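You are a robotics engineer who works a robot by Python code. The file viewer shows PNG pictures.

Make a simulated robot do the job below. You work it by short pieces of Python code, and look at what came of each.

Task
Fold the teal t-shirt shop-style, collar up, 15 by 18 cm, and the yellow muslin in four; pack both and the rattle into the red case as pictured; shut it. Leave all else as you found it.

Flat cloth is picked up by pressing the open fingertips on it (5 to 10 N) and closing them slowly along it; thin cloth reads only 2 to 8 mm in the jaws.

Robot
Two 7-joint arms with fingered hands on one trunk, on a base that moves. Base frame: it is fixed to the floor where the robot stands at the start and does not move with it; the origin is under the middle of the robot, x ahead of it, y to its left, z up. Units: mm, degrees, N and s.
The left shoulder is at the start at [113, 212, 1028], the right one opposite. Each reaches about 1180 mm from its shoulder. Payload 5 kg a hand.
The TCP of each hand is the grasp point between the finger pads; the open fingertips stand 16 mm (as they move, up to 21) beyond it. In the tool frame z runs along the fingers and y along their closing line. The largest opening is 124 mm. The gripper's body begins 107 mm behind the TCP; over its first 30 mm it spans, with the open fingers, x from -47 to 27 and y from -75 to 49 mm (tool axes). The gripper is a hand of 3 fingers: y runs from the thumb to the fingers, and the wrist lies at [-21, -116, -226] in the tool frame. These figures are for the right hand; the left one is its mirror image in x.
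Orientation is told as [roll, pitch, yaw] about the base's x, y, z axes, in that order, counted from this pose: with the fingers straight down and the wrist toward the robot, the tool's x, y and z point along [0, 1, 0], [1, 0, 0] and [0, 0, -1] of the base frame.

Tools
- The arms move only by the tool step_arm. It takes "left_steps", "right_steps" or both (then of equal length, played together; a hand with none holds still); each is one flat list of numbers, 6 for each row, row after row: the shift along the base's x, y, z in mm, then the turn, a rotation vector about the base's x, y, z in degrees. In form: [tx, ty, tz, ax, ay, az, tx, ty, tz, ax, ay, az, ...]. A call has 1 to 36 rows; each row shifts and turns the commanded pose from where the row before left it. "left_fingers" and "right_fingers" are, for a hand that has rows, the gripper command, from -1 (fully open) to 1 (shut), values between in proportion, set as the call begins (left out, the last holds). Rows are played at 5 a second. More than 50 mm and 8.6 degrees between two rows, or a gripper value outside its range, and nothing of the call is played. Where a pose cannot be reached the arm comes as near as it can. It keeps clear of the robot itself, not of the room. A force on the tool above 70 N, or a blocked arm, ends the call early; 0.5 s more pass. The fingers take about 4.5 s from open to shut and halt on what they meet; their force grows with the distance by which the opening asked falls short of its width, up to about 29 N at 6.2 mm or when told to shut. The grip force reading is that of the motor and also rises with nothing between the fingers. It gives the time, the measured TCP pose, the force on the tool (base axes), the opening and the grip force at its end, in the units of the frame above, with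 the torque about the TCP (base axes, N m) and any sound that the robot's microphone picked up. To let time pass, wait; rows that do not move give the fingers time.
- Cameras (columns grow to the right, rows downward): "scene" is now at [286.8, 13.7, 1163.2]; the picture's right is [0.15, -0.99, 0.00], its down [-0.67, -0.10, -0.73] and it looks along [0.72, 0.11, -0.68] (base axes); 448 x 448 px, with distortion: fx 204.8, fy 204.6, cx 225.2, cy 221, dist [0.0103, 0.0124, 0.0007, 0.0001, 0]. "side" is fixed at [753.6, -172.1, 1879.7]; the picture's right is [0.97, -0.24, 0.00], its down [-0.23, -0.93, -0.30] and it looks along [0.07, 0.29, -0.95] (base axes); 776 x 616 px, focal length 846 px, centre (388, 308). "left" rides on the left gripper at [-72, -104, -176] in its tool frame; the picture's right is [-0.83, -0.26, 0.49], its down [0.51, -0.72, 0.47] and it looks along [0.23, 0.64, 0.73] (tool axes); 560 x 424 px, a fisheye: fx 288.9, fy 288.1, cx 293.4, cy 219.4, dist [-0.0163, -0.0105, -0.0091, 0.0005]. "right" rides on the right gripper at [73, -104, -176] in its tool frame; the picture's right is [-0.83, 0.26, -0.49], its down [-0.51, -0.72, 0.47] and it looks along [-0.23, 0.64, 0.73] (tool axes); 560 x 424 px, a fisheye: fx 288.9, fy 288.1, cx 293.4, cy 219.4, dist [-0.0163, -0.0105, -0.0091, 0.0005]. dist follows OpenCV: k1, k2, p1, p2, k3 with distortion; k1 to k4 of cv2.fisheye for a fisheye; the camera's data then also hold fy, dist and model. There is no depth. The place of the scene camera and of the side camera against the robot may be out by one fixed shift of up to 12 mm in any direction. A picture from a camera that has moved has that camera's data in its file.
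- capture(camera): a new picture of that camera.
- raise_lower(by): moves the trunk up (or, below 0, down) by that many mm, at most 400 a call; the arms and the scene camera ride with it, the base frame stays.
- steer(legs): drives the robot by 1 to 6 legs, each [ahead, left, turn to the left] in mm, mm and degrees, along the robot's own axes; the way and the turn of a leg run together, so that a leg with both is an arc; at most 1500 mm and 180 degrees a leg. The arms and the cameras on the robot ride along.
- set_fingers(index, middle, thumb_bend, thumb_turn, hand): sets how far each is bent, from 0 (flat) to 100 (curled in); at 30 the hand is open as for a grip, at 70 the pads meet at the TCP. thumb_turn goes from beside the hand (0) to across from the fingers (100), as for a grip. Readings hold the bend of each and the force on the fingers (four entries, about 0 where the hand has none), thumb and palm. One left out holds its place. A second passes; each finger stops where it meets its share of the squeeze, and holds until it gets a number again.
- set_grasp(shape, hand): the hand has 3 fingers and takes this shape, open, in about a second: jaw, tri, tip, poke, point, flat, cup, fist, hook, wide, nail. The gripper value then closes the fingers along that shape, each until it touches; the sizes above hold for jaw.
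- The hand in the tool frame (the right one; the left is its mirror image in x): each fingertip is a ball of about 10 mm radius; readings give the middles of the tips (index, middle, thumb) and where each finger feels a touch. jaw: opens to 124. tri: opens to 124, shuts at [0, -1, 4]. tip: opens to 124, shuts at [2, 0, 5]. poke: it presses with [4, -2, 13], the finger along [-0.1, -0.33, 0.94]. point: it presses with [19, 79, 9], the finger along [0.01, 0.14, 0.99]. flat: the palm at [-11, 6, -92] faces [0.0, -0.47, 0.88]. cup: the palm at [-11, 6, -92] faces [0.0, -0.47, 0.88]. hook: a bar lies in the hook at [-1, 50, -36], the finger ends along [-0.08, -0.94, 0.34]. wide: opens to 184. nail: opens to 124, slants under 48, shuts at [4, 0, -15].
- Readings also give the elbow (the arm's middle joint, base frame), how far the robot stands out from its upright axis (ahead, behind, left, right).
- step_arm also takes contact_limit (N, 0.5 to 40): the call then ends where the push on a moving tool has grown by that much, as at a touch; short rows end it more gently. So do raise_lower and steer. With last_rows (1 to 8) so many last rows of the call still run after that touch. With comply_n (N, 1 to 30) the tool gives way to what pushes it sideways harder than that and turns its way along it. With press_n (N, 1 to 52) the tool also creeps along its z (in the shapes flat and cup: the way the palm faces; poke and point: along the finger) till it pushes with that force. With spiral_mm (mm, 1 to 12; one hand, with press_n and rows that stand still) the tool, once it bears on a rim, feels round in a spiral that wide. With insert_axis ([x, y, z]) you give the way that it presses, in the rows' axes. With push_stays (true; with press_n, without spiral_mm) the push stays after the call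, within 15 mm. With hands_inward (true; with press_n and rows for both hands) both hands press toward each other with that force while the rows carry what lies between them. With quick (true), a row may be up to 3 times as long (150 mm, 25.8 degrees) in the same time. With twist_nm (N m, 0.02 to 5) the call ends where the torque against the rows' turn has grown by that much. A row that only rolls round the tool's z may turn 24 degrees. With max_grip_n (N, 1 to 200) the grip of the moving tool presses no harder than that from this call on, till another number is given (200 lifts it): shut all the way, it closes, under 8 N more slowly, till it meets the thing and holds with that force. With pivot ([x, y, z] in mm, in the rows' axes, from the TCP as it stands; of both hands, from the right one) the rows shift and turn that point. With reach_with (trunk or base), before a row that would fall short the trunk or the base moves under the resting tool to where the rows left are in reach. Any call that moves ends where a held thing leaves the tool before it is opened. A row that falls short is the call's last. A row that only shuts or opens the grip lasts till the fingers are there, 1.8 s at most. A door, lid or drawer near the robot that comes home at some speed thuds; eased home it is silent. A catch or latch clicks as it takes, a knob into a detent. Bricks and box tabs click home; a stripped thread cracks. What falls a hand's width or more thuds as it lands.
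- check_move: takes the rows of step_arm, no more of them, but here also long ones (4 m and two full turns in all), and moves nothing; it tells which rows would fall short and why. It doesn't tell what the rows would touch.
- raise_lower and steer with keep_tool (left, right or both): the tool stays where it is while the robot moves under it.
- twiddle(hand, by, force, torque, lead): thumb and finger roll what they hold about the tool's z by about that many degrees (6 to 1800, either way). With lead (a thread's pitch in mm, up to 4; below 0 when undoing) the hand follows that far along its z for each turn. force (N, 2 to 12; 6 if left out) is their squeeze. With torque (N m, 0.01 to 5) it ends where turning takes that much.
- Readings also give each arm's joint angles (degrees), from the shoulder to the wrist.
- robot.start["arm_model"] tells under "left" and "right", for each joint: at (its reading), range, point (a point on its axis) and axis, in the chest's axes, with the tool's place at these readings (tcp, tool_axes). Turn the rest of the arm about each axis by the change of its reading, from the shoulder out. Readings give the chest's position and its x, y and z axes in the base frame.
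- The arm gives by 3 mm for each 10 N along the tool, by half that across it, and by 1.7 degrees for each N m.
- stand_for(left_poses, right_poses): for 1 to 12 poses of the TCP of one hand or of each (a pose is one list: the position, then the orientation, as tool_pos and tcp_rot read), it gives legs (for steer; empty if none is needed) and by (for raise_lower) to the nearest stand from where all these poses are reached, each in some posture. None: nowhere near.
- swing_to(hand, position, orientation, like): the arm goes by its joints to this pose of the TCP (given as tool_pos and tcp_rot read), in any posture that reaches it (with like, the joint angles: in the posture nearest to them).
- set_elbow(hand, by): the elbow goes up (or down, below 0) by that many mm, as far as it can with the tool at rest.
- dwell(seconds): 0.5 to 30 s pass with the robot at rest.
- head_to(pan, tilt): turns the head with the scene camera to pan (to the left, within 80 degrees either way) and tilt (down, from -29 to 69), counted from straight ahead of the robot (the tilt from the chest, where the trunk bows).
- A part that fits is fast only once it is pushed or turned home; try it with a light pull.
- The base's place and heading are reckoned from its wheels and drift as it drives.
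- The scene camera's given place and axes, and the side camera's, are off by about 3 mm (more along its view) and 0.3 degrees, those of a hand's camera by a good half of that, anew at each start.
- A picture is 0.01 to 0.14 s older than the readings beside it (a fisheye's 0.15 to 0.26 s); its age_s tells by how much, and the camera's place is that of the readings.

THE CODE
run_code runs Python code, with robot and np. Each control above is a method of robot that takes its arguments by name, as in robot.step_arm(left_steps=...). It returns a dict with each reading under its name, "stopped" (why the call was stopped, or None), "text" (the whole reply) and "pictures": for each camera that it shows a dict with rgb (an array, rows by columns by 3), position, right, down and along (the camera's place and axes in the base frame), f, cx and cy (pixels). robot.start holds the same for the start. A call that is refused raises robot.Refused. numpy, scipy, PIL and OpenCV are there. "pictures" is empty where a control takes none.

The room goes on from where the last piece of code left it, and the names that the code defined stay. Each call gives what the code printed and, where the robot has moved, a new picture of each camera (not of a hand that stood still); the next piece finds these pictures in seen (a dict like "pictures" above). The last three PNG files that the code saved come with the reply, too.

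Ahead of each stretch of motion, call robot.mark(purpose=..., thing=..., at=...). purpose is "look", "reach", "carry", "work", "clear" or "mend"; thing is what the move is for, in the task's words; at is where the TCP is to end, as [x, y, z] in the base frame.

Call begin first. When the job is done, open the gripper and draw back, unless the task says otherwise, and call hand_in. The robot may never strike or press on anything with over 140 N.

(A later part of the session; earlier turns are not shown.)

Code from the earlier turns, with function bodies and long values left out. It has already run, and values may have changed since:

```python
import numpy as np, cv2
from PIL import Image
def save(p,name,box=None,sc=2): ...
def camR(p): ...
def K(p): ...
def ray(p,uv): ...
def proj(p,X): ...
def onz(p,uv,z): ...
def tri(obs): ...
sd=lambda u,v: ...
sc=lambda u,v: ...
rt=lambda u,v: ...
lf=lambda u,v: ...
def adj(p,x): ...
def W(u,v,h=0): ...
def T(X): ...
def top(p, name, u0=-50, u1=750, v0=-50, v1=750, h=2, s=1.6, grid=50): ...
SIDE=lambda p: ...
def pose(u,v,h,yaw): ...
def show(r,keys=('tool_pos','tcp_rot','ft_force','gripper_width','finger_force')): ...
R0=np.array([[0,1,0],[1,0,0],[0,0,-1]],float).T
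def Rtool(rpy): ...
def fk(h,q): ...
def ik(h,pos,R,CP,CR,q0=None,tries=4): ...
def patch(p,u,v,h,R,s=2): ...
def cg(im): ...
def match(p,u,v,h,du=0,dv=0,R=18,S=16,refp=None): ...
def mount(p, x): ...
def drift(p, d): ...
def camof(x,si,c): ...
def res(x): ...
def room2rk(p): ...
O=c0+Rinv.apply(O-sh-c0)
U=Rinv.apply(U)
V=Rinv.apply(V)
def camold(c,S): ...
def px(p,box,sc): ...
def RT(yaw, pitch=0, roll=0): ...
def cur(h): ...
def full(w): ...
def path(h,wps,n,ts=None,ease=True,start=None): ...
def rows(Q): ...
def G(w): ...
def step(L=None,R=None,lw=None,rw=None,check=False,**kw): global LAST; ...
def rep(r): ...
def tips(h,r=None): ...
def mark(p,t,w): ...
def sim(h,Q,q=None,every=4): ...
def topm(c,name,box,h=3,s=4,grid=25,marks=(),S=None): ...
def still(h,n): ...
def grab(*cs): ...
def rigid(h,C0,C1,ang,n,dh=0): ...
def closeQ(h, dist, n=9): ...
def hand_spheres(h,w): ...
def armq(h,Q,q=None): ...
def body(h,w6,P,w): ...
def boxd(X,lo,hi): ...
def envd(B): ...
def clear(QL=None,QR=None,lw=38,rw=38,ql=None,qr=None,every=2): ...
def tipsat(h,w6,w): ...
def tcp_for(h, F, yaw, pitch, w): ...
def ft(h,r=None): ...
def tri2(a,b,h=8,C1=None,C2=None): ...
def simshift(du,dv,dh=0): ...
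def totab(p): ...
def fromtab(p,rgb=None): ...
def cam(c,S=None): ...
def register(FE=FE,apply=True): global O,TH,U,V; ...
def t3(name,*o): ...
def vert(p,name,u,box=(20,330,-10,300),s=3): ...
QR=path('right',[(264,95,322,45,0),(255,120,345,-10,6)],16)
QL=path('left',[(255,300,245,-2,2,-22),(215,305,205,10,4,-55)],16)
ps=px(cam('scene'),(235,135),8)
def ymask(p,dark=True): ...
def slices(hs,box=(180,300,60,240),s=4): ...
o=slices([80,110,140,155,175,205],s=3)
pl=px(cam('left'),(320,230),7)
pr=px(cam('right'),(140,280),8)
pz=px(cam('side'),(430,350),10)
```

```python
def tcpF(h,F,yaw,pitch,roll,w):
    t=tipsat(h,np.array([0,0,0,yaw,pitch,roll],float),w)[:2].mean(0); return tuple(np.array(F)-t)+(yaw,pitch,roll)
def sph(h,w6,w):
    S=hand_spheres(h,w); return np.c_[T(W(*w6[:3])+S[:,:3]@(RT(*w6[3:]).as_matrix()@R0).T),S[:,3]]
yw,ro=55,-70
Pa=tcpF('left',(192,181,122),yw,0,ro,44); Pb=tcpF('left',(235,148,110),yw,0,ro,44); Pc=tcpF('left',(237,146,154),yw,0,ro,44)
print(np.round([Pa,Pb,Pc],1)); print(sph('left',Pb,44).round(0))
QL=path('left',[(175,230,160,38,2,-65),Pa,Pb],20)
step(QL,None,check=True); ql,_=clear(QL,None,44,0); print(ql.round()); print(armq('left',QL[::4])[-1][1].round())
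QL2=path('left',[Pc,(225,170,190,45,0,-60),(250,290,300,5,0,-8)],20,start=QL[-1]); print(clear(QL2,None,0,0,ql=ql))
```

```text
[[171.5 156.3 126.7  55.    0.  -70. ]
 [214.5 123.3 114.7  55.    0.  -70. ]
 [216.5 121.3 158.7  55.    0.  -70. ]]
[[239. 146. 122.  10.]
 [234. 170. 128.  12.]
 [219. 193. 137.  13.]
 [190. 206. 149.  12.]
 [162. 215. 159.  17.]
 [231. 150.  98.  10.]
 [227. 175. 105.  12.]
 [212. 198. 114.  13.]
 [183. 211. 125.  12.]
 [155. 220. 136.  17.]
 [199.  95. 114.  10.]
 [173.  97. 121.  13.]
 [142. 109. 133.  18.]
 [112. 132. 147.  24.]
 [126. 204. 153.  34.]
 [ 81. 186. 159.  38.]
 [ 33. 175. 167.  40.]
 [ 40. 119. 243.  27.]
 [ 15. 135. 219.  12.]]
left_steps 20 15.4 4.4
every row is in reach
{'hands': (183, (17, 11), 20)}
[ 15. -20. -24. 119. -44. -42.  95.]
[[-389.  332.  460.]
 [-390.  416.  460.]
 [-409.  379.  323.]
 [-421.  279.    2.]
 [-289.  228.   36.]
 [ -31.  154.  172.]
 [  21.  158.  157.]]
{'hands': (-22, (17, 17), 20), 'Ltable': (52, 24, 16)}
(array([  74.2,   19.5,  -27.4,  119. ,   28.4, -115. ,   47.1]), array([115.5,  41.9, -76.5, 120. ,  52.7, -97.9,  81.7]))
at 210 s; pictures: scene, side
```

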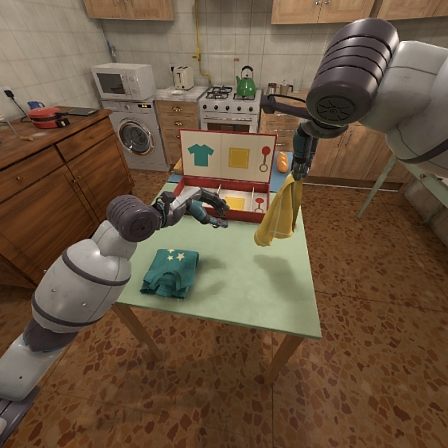

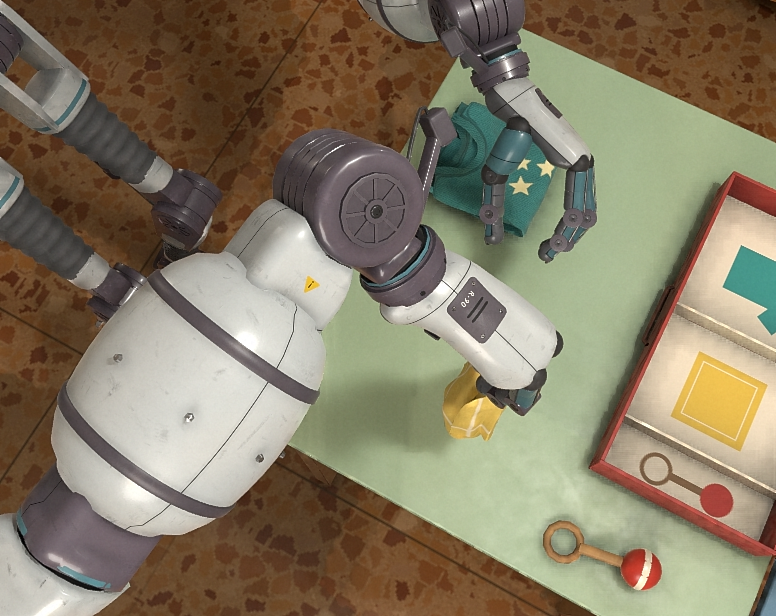

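```python
C0=np.array([255,120.]); C1=np.array([275,150.]); da=-35
def rot(P):
    a=np.radians(da); Rm=np.array([[np.cos(a),-np.sin(a)],[np.sin(a),np.cos(a)]]); q=np.array(P,float); q[:2]=Rm@(q[:2]-C0)+C1
    if len(q)>3: q[3]+=da
    return q
yw,ro=65,-70
Pa=rot(tcpF('left',(188,172,118),yw,0,ro,44)); Pb=rot(tcpF('left',(237,146,108),yw,0,ro,44)); Pc=rot(tcpF('left',(238,146,154),yw,0,ro,44))
print(np.round([Pa,Pb,Pc],1))
QL=path('left',[(205,262,165,22,2,-64),Pa],14); QR=path('right',[(275,150,345,-45,6)],14)
step(QL,QR,check=True); ql,qr=clear(QL,QR,44,0); print(ql.round(),qr.round()); print(armq('left',QL[::2])[-1][1].round()[3:])
QL2=path('left',[Pb,Pc],10,start=QL[-1]); print(clear(QL2,np.array([QR[-1]]*11),44,0,ql,qr))
```

```text
[[220.9 217.2 122.7  30.    0.  -70. ]
 [246.2 167.8 112.7  30.    0.  -70. ]
 [247.  167.3 158.7  30.    0.  -70. ]]
left_steps 14 11.2 2.3
right_steps 14 3.3 3.2
every row is in reach
{'hands': (183, (17, 17), 2)}
[ 25.   7. -15. 124.  12. -47.  74.] [ 126.   28.  -89.  107.   62. -115.  116.]
[[-369.  467.  -16.]
 [-234.  428.   26.]
 [  11.  349.  180.]
 [  60.  330.  165.]]
{'hands': (152, (2, 10), 10)}
(array([ 29.9,   0.8, -17.4, 122.6,   6.6, -52. ,  74.1]), array([ 125.6,   28.3,  -89.4,  107.4,   61.6, -115. ,  115.7]))
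at 210 s; pictures: scene, side
```

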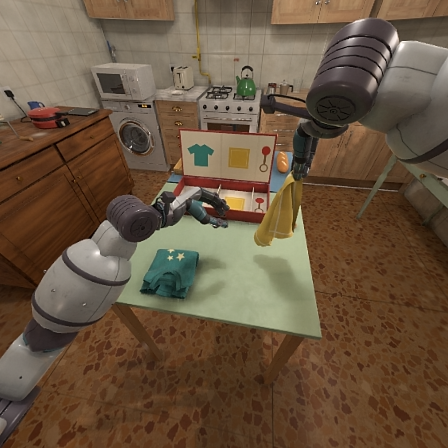

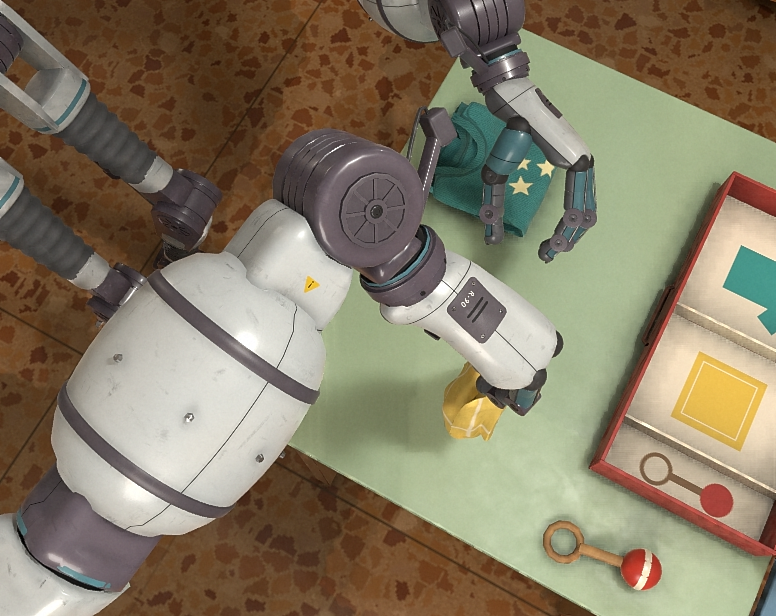

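```python
da=-30
Pa=rot(tcpF('left',(188,172,118),yw,0,ro,44)); Pb=rot(tcpF('left',(237,146,108),yw,0,ro,44)); Pc=rot(tcpF('left',(238,146,154),yw,0,ro,44))
QL=path('left',[(200,258,165,25,2,-64),Pa],14); QR=path('right',[(275,150,345,-40,6)],14)
mark('mend','yellow muslin corner',Pa[:3])
r=step(QL,QR,lw=44)
grab('right','left','scene','side'); save(seen['right'],'a.png',(80,220,330,400),4); save(seen['left'],'b.png',(230,120,530,380),4); save(seen['scene'],'c.png',(215,155,315,265),9)
print(tips('left').round(1), rot((221,165,137)),rot((223,145,151)))
```

```text
t 213.3 stopped None {}
  left [214.7 212.1 121.8  34.6   0.2 -69.8] F [0.2, -0.1, 0.1] w 41.7 gf 0.1 ff [0.1, 0.0, 0.0, 0.0, 0.1, 0.1]
  right [275.7 150.1 344.8 -39.8   5.7   0. ] F [0.0, 0.1, -0.2] w 0.0 gf 12.3 ff [0.0, 0.0, 0.0, 0.0, 0.0, 0.0]
[[245.4 223.8 127.8]
 [241.  230.4 106. ]
 [189.1 190.5 120.4]] [268.1 206.  137. ] [259.8 187.7 151. ]
at 214 s; pictures: scene, right, left, side, a.png, b.png, c.png
```

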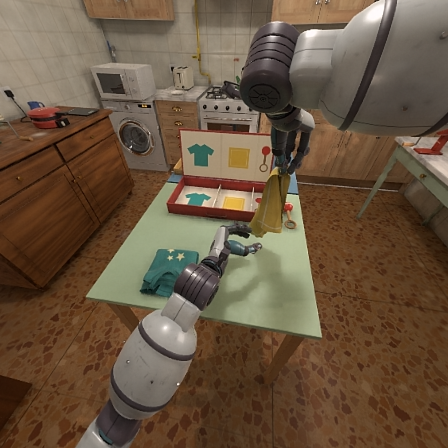

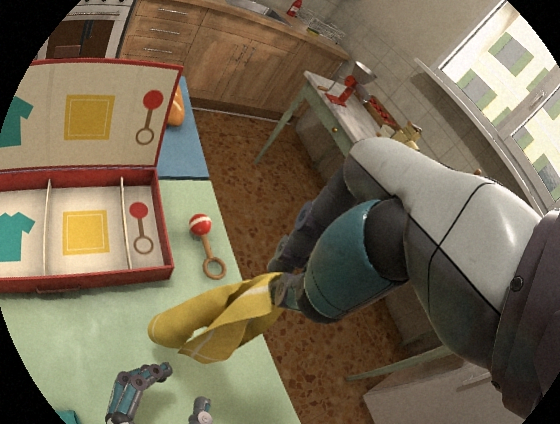

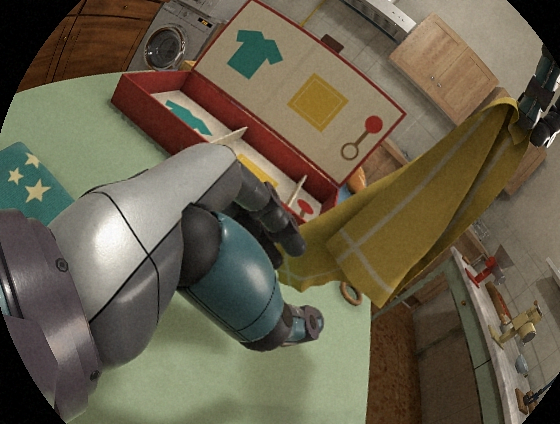

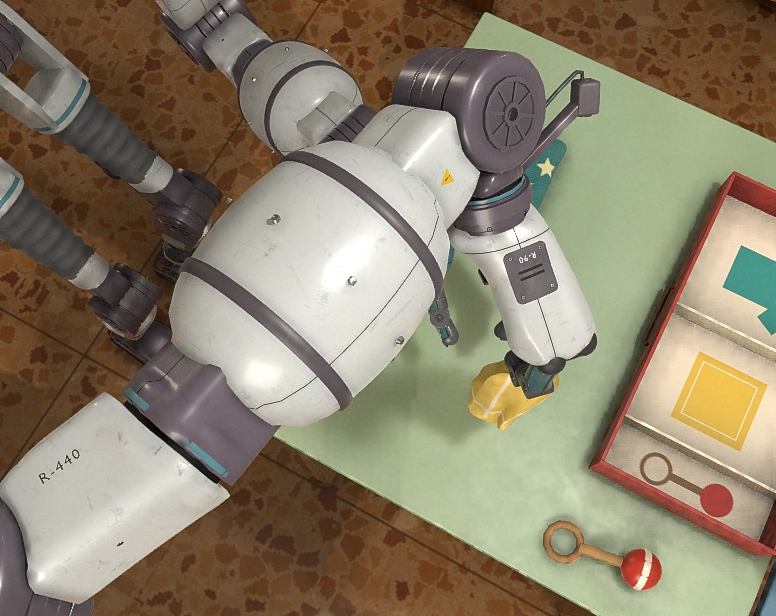

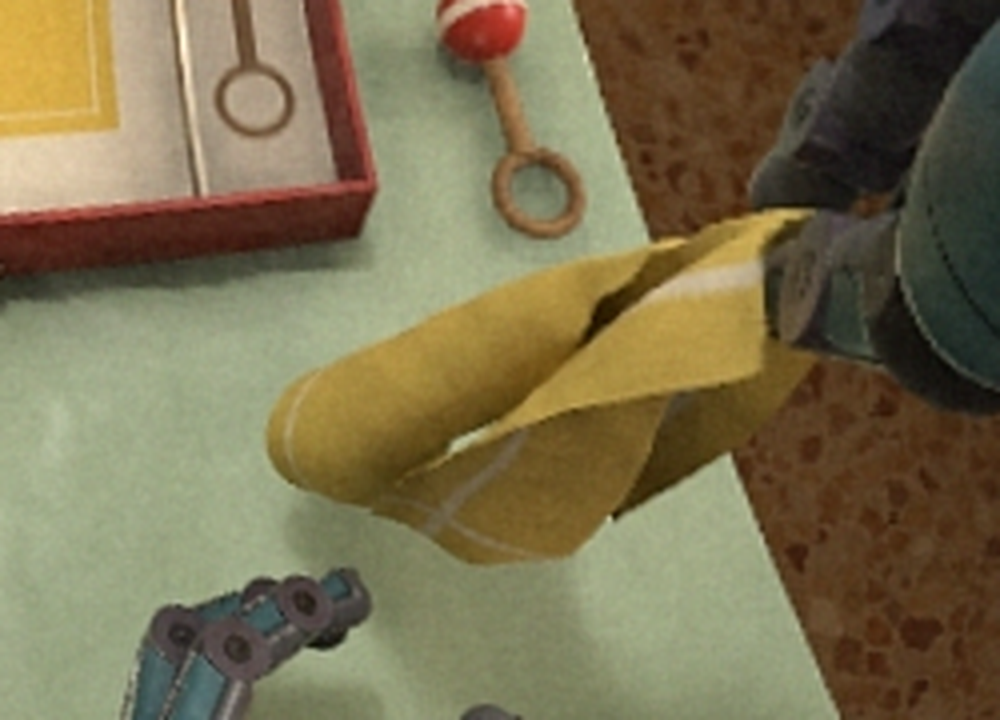

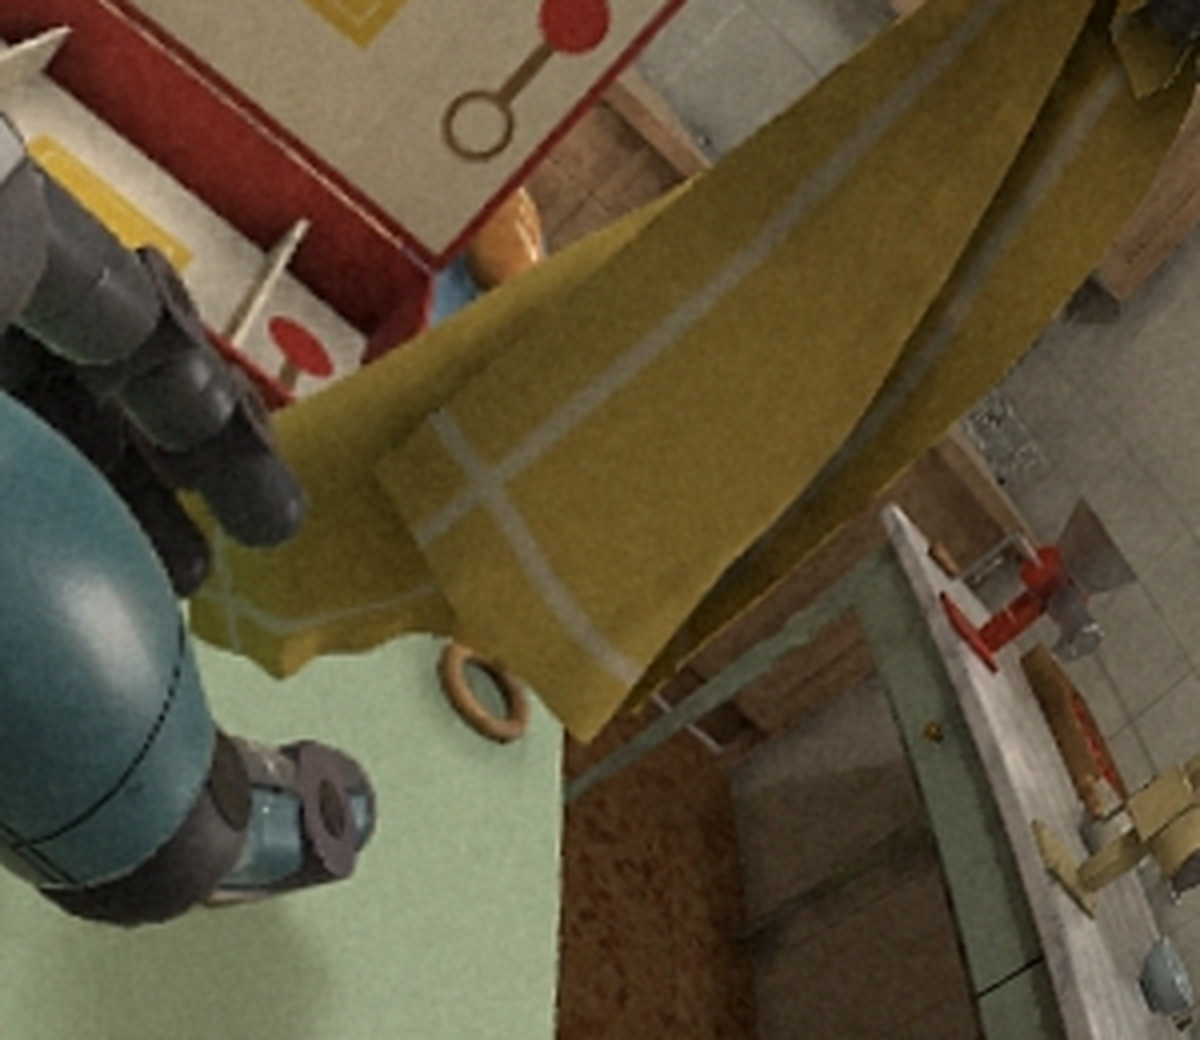

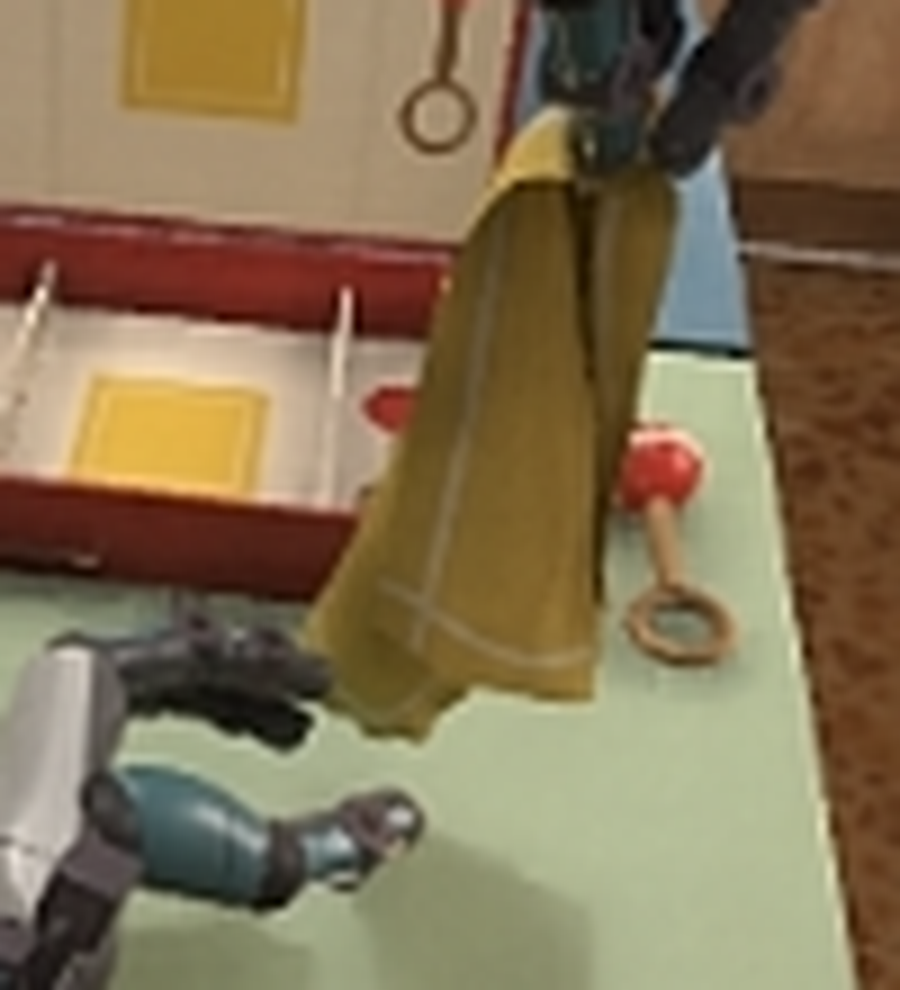

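```python
pr=px(cam('right'),(80,220),4); pl=px(cam('left'),(230,120),4); ps=px(cam('scene'),(215,155),9)
t3('cross',pr(445,522),pl(488,485),ps(428,603)); t3('C',pr(370,513),pl(373,470))
QL=path('left',[Pb],7); print(tipsat('left',Pb,44).round(0))
r=step(QL,None)
grab('right','left','scene','side'); save(seen['right'],'a.png',(120,270,280,400),7); save(seen['left'],'b.png',(220,150,440,380),5); save(seen['scene'],'c.png',(225,185,305,265),11)
```

```text
cross [262. 186. 153.] [array([ 1.4, -0.4]), array([-0.4, -0. ]), array([-0.5,  0. ])]
C [272. 205. 133.] [array([ 1.4, -0. ]), array([-1.6, -1.2])]
[[275. 178. 120.]
 [270. 185.  96.]
 [220. 145. 112.]]
t 215.8 stopped None {}
  left [245.4 165.  112.2  35.1  -0.1 -70.3] F [0.2, 0.2, 0.0] w 41.7 gf 0.1 ff [0.0, 0.0, 0.0, 0.0, 0.0, 0.0]
  right [275.8 149.8 345.1 -39.8   5.7   0. ] F [0.0, 0.0, -0.5] w 0.0 gf 11.7 ff [0.2, 0.0, 0.0, 0.0, 0.1, 0.0]
at 216 s; pictures: scene, left, side, a.png, b.png, c.png
```

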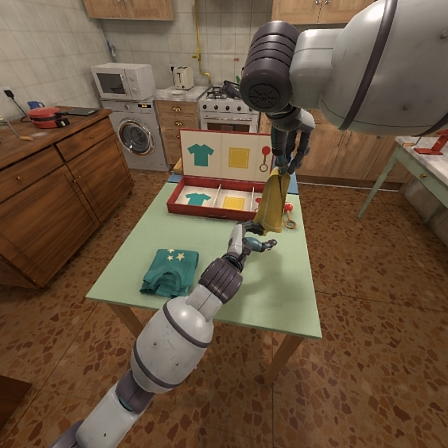

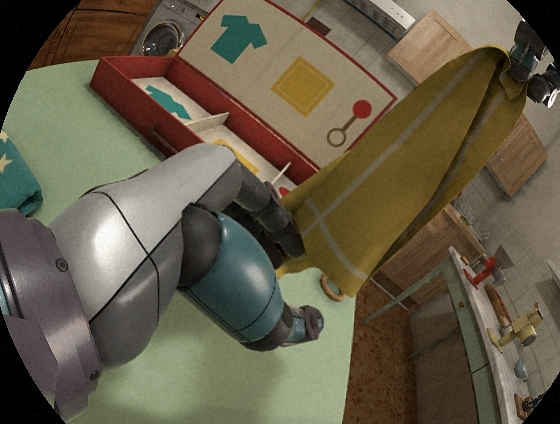

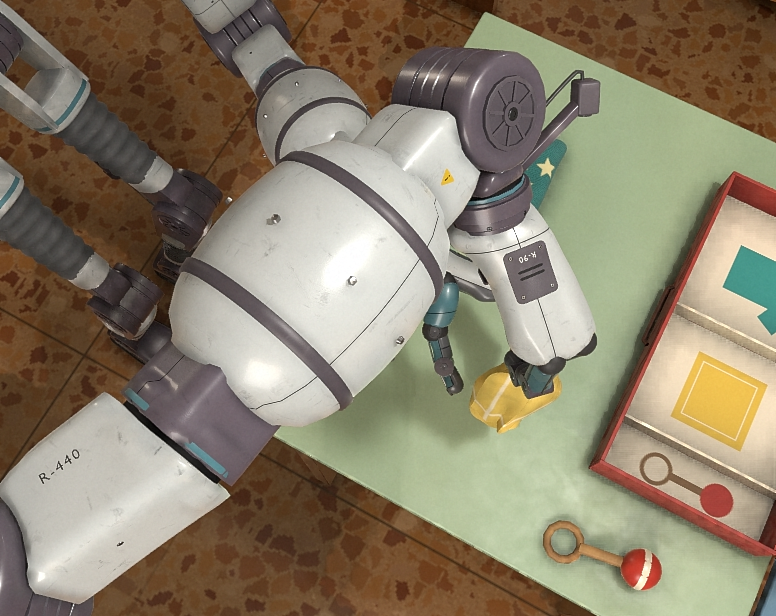

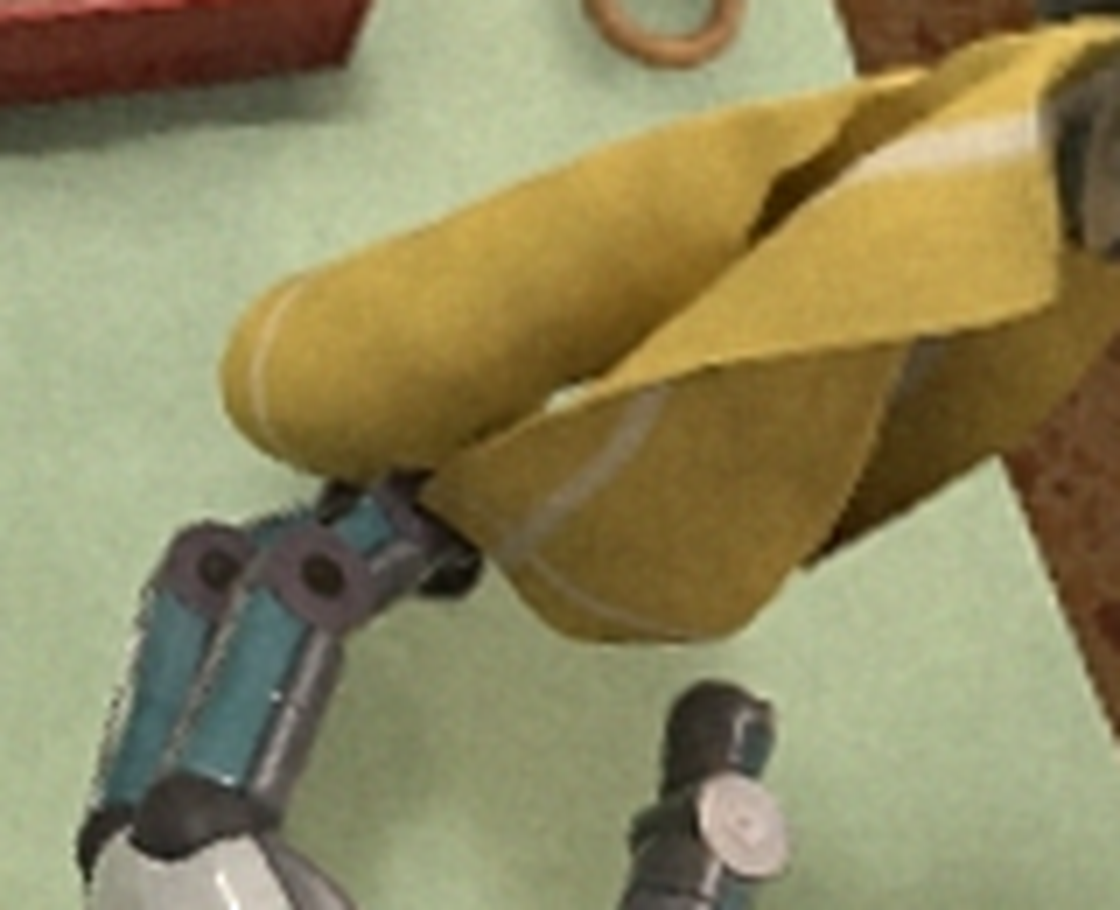

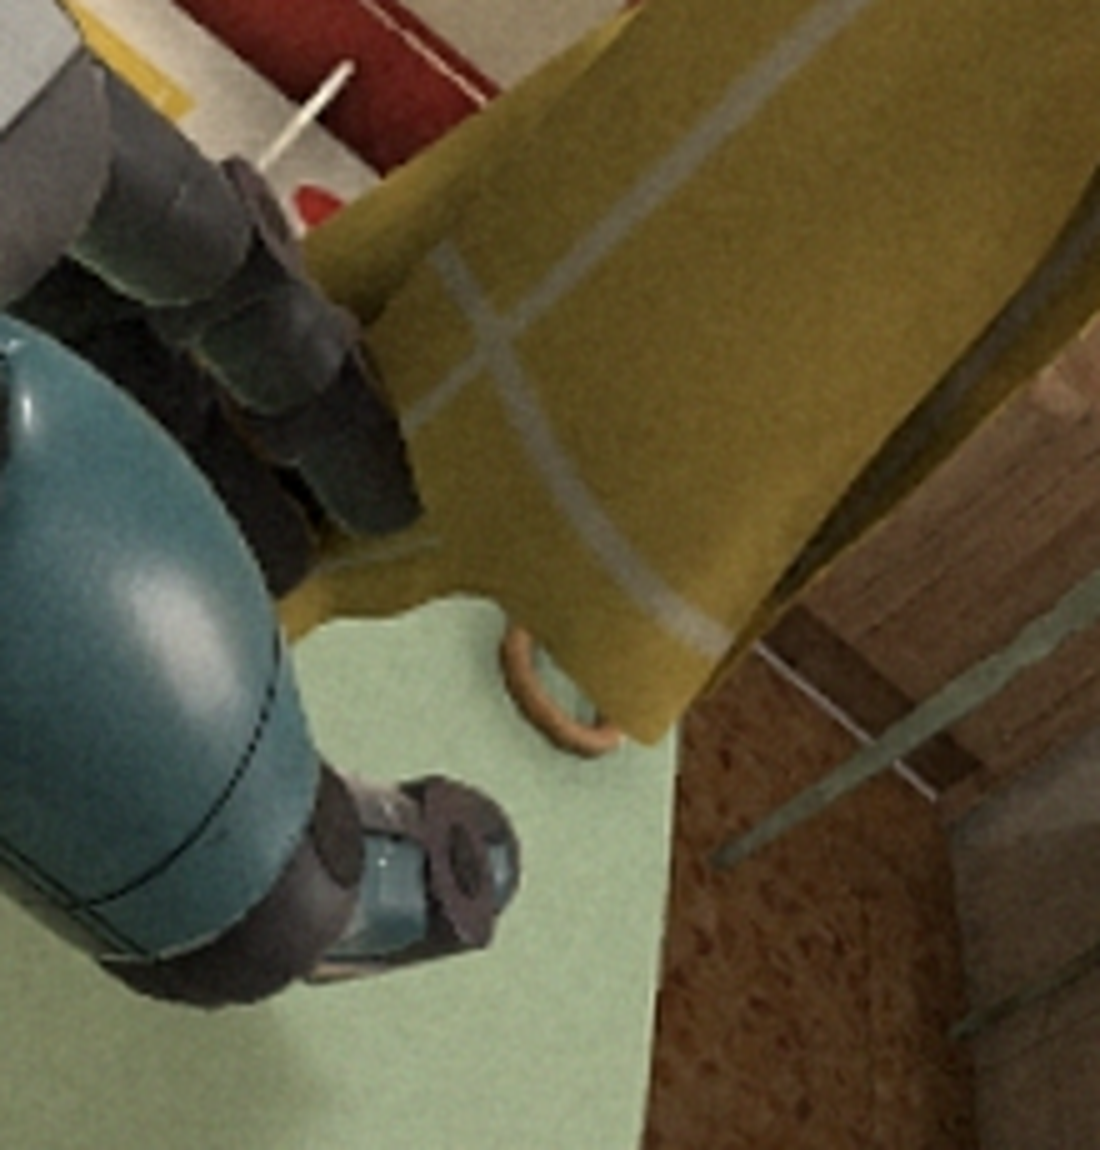

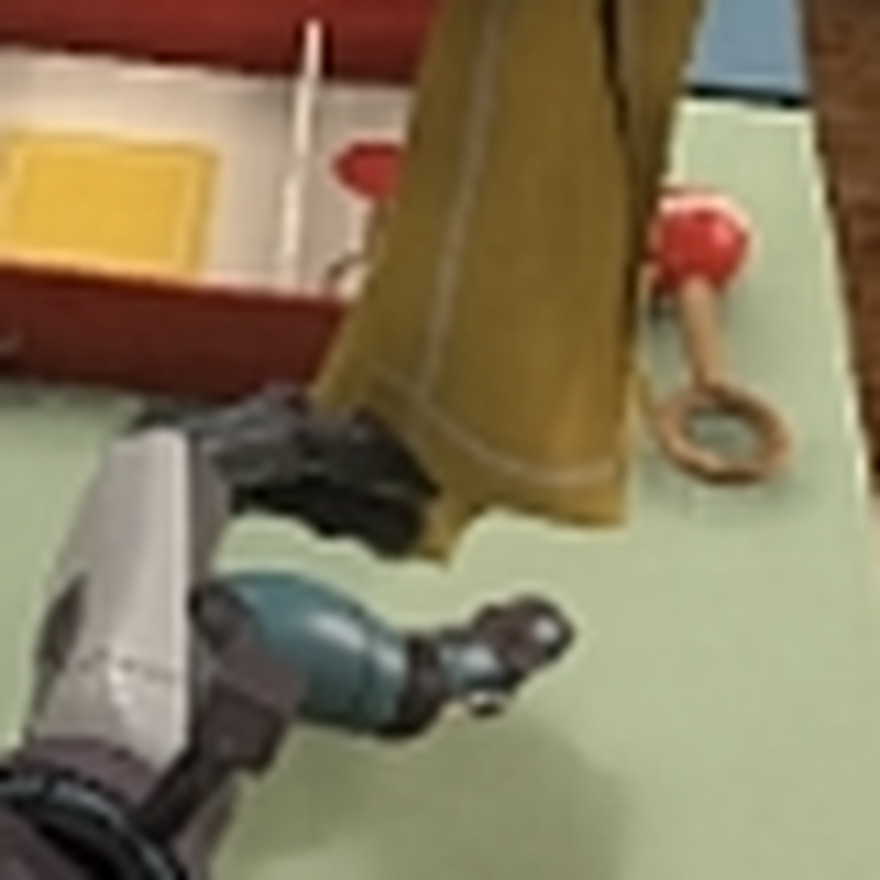

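```python
pr=px(cam('right'),(120,270),7); pl=px(cam('left'),(220,150),5); ps=px(cam('scene'),(225,185),11)
t3('cross',pr(513,548),pl(497,340),ps(422,400)); t3('stub',pl(407,425),ps(412,435)); print(tips('left').round(0))
c=cur('left'); d=np.array([np.cos(np.radians(-55)),np.sin(np.radians(-55))])
QL=path('left',[(c[0]+6,c[1]-4,c[2]+14,35,0,-70),(c[0]+7,c[1]-4,c[2]+42,35,0,-70)],8)
r=step(QL,None)
grab('right','left','scene','side'); save(seen['right'],'a.png',(120,270,280,400),7); save(seen['left'],'b.png',(220,150,440,380),5); save(seen['scene'],'c.png',(225,185,305,265),11)
```

```text
cross [264. 182. 154.] [array([ 1.7, -0.4]), array([-2.2, -1.8]), array([-0.1,  0.2])]
stub [274. 181. 129.] [array([-1.1, -2.6]), array([0.6, 0.4])]
[[276. 177. 118.]
 [272. 183.  96.]
 [220. 143. 111.]]
t 218.4 stopped None {}
  left [251.9 160.8 154.5  35.1   0.1 -69.8] F [0.0, 0.0, -0.3] w 41.7 gf 0.0 ff [0.0, 0.0, 0.0, 0.0, 0.0, 0.1]
  right [275.5 149.7 344.9 -39.8   5.7   0. ] F [-0.3, 0.0, -0.3] w 0.0 gf 11.7 ff [0.1, 0.1, 0.0, 0.0, 0.0, 0.1]
at 219 s; pictures: scene, left, side, a.png, b.png, c.png
```

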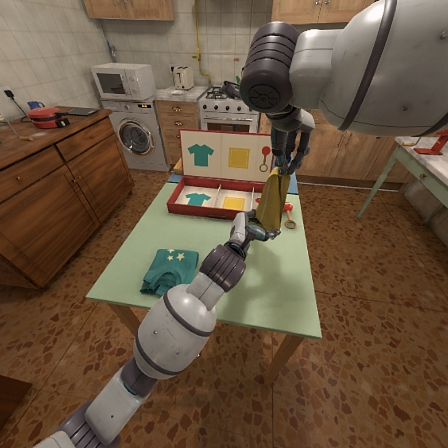

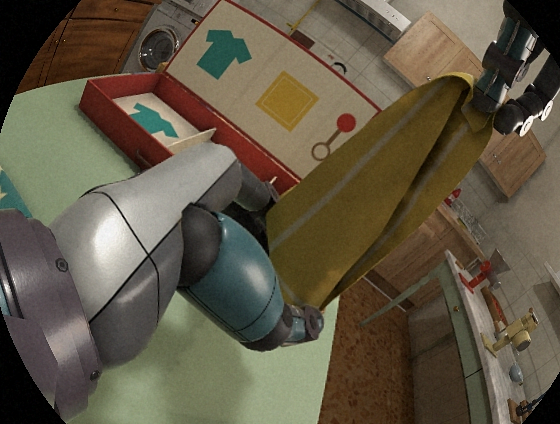

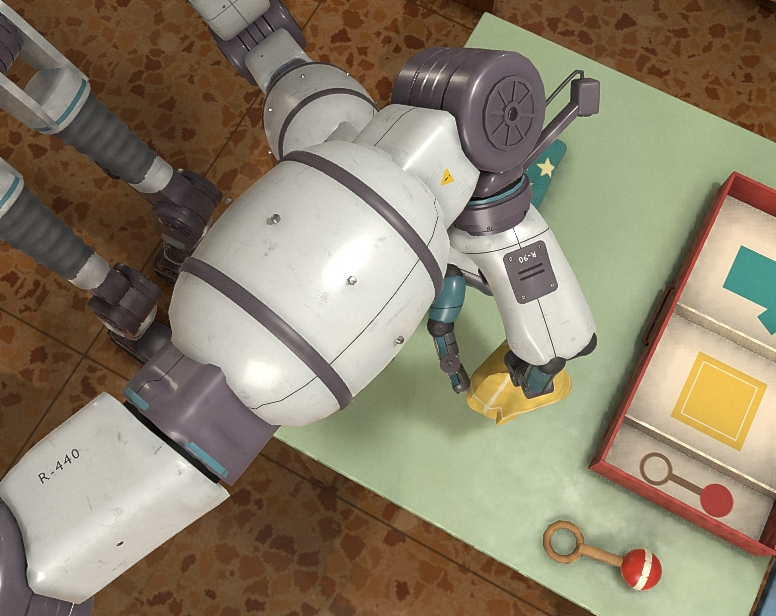

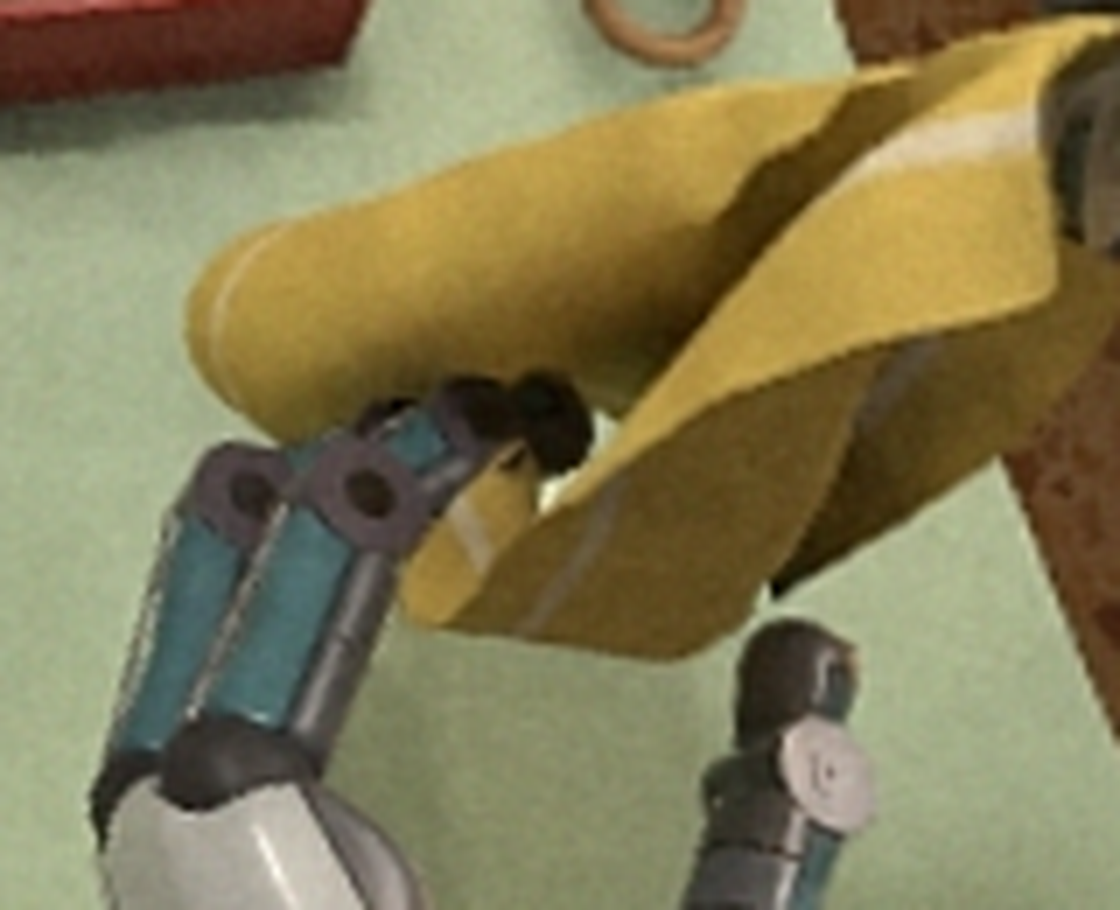

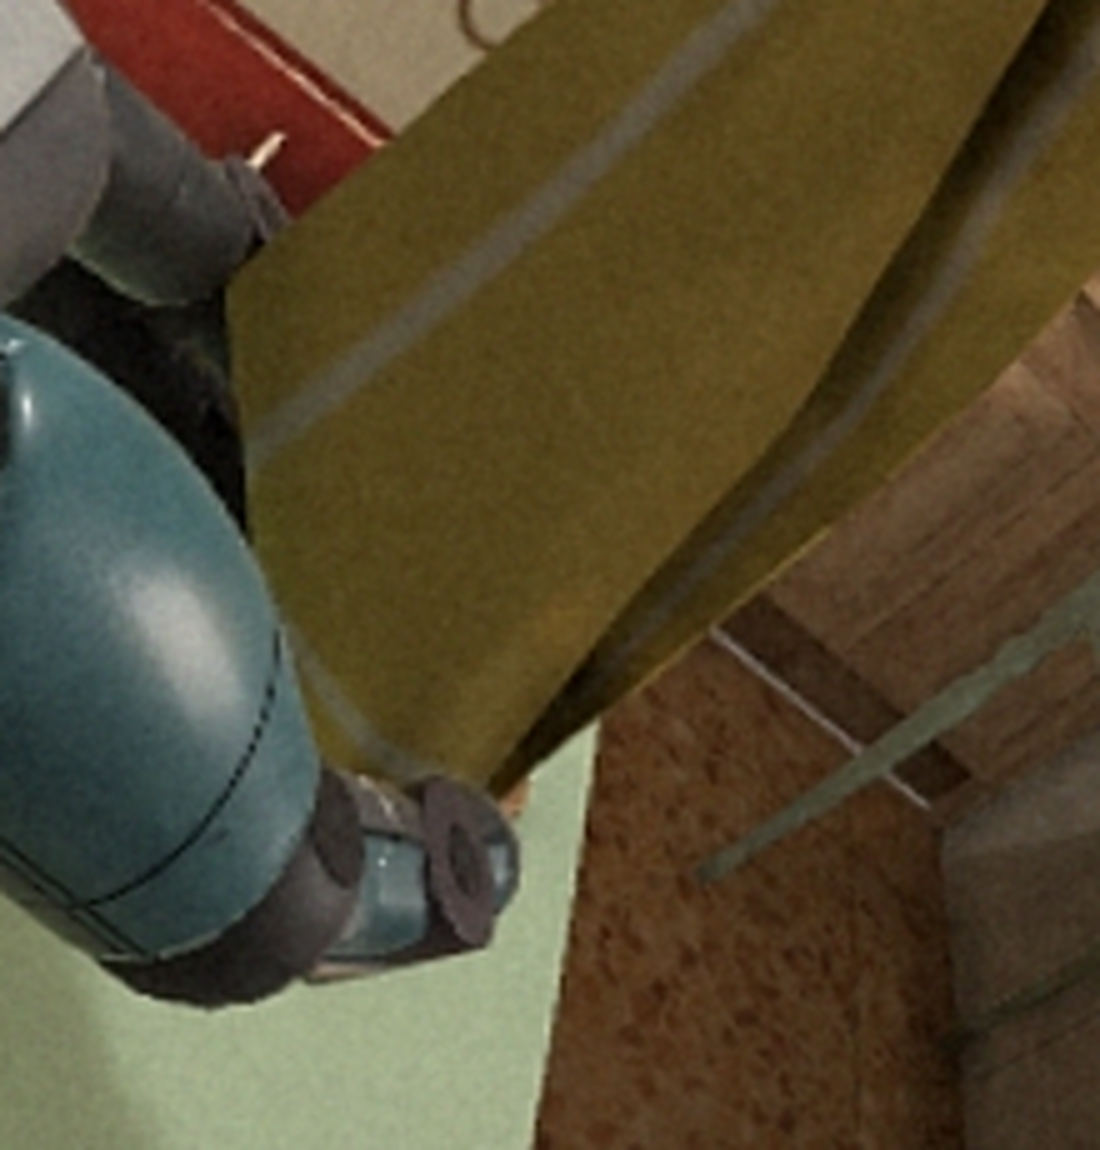

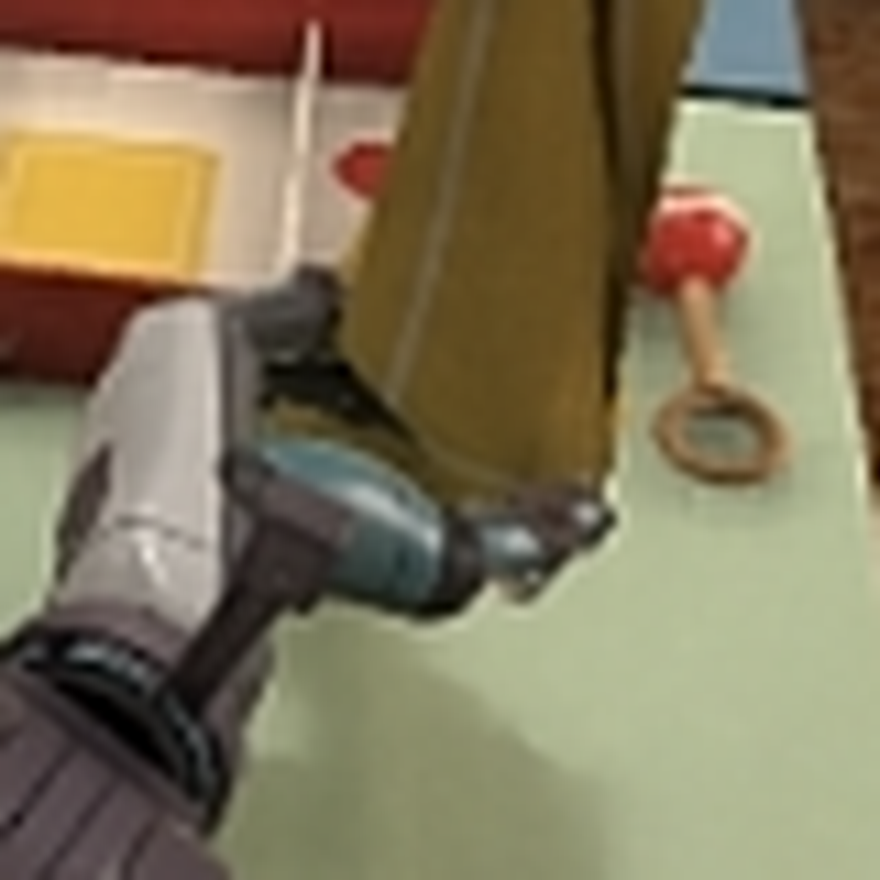

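```python
c=cur('left')
QL=path('left',[(c[0]+13,c[1]+1,c[2]-3,38,0,-70)],4)
r=step(QL,None,lw=54)
grab('right','left','scene','side'); save(seen['right'],'a.png',(120,270,280,400),7); save(seen['left'],'b.png',(220,150,440,380),5); save(seen['scene'],'c.png',(225,185,305,265),11)
```

```text
t 220.2 stopped None {}
  left [265.3 162.3 152.1  38.1  -0.  -70.2] F [0.4, -0.2, 0.1] w 50.7 gf 0.0 ff [0.0, 0.0, 0.0, 0.0, 0.0, 0.0]
  right [275.4 149.6 345.1 -39.8   5.7   0. ] F [-0.1, 0.0, -0.5] w 0.0 gf 12.3 ff [0.1, 0.0, 0.1, 0.1, 0.1, 0.0]
at 221 s; pictures: scene, left, side, a.png, b.png, c.png
```

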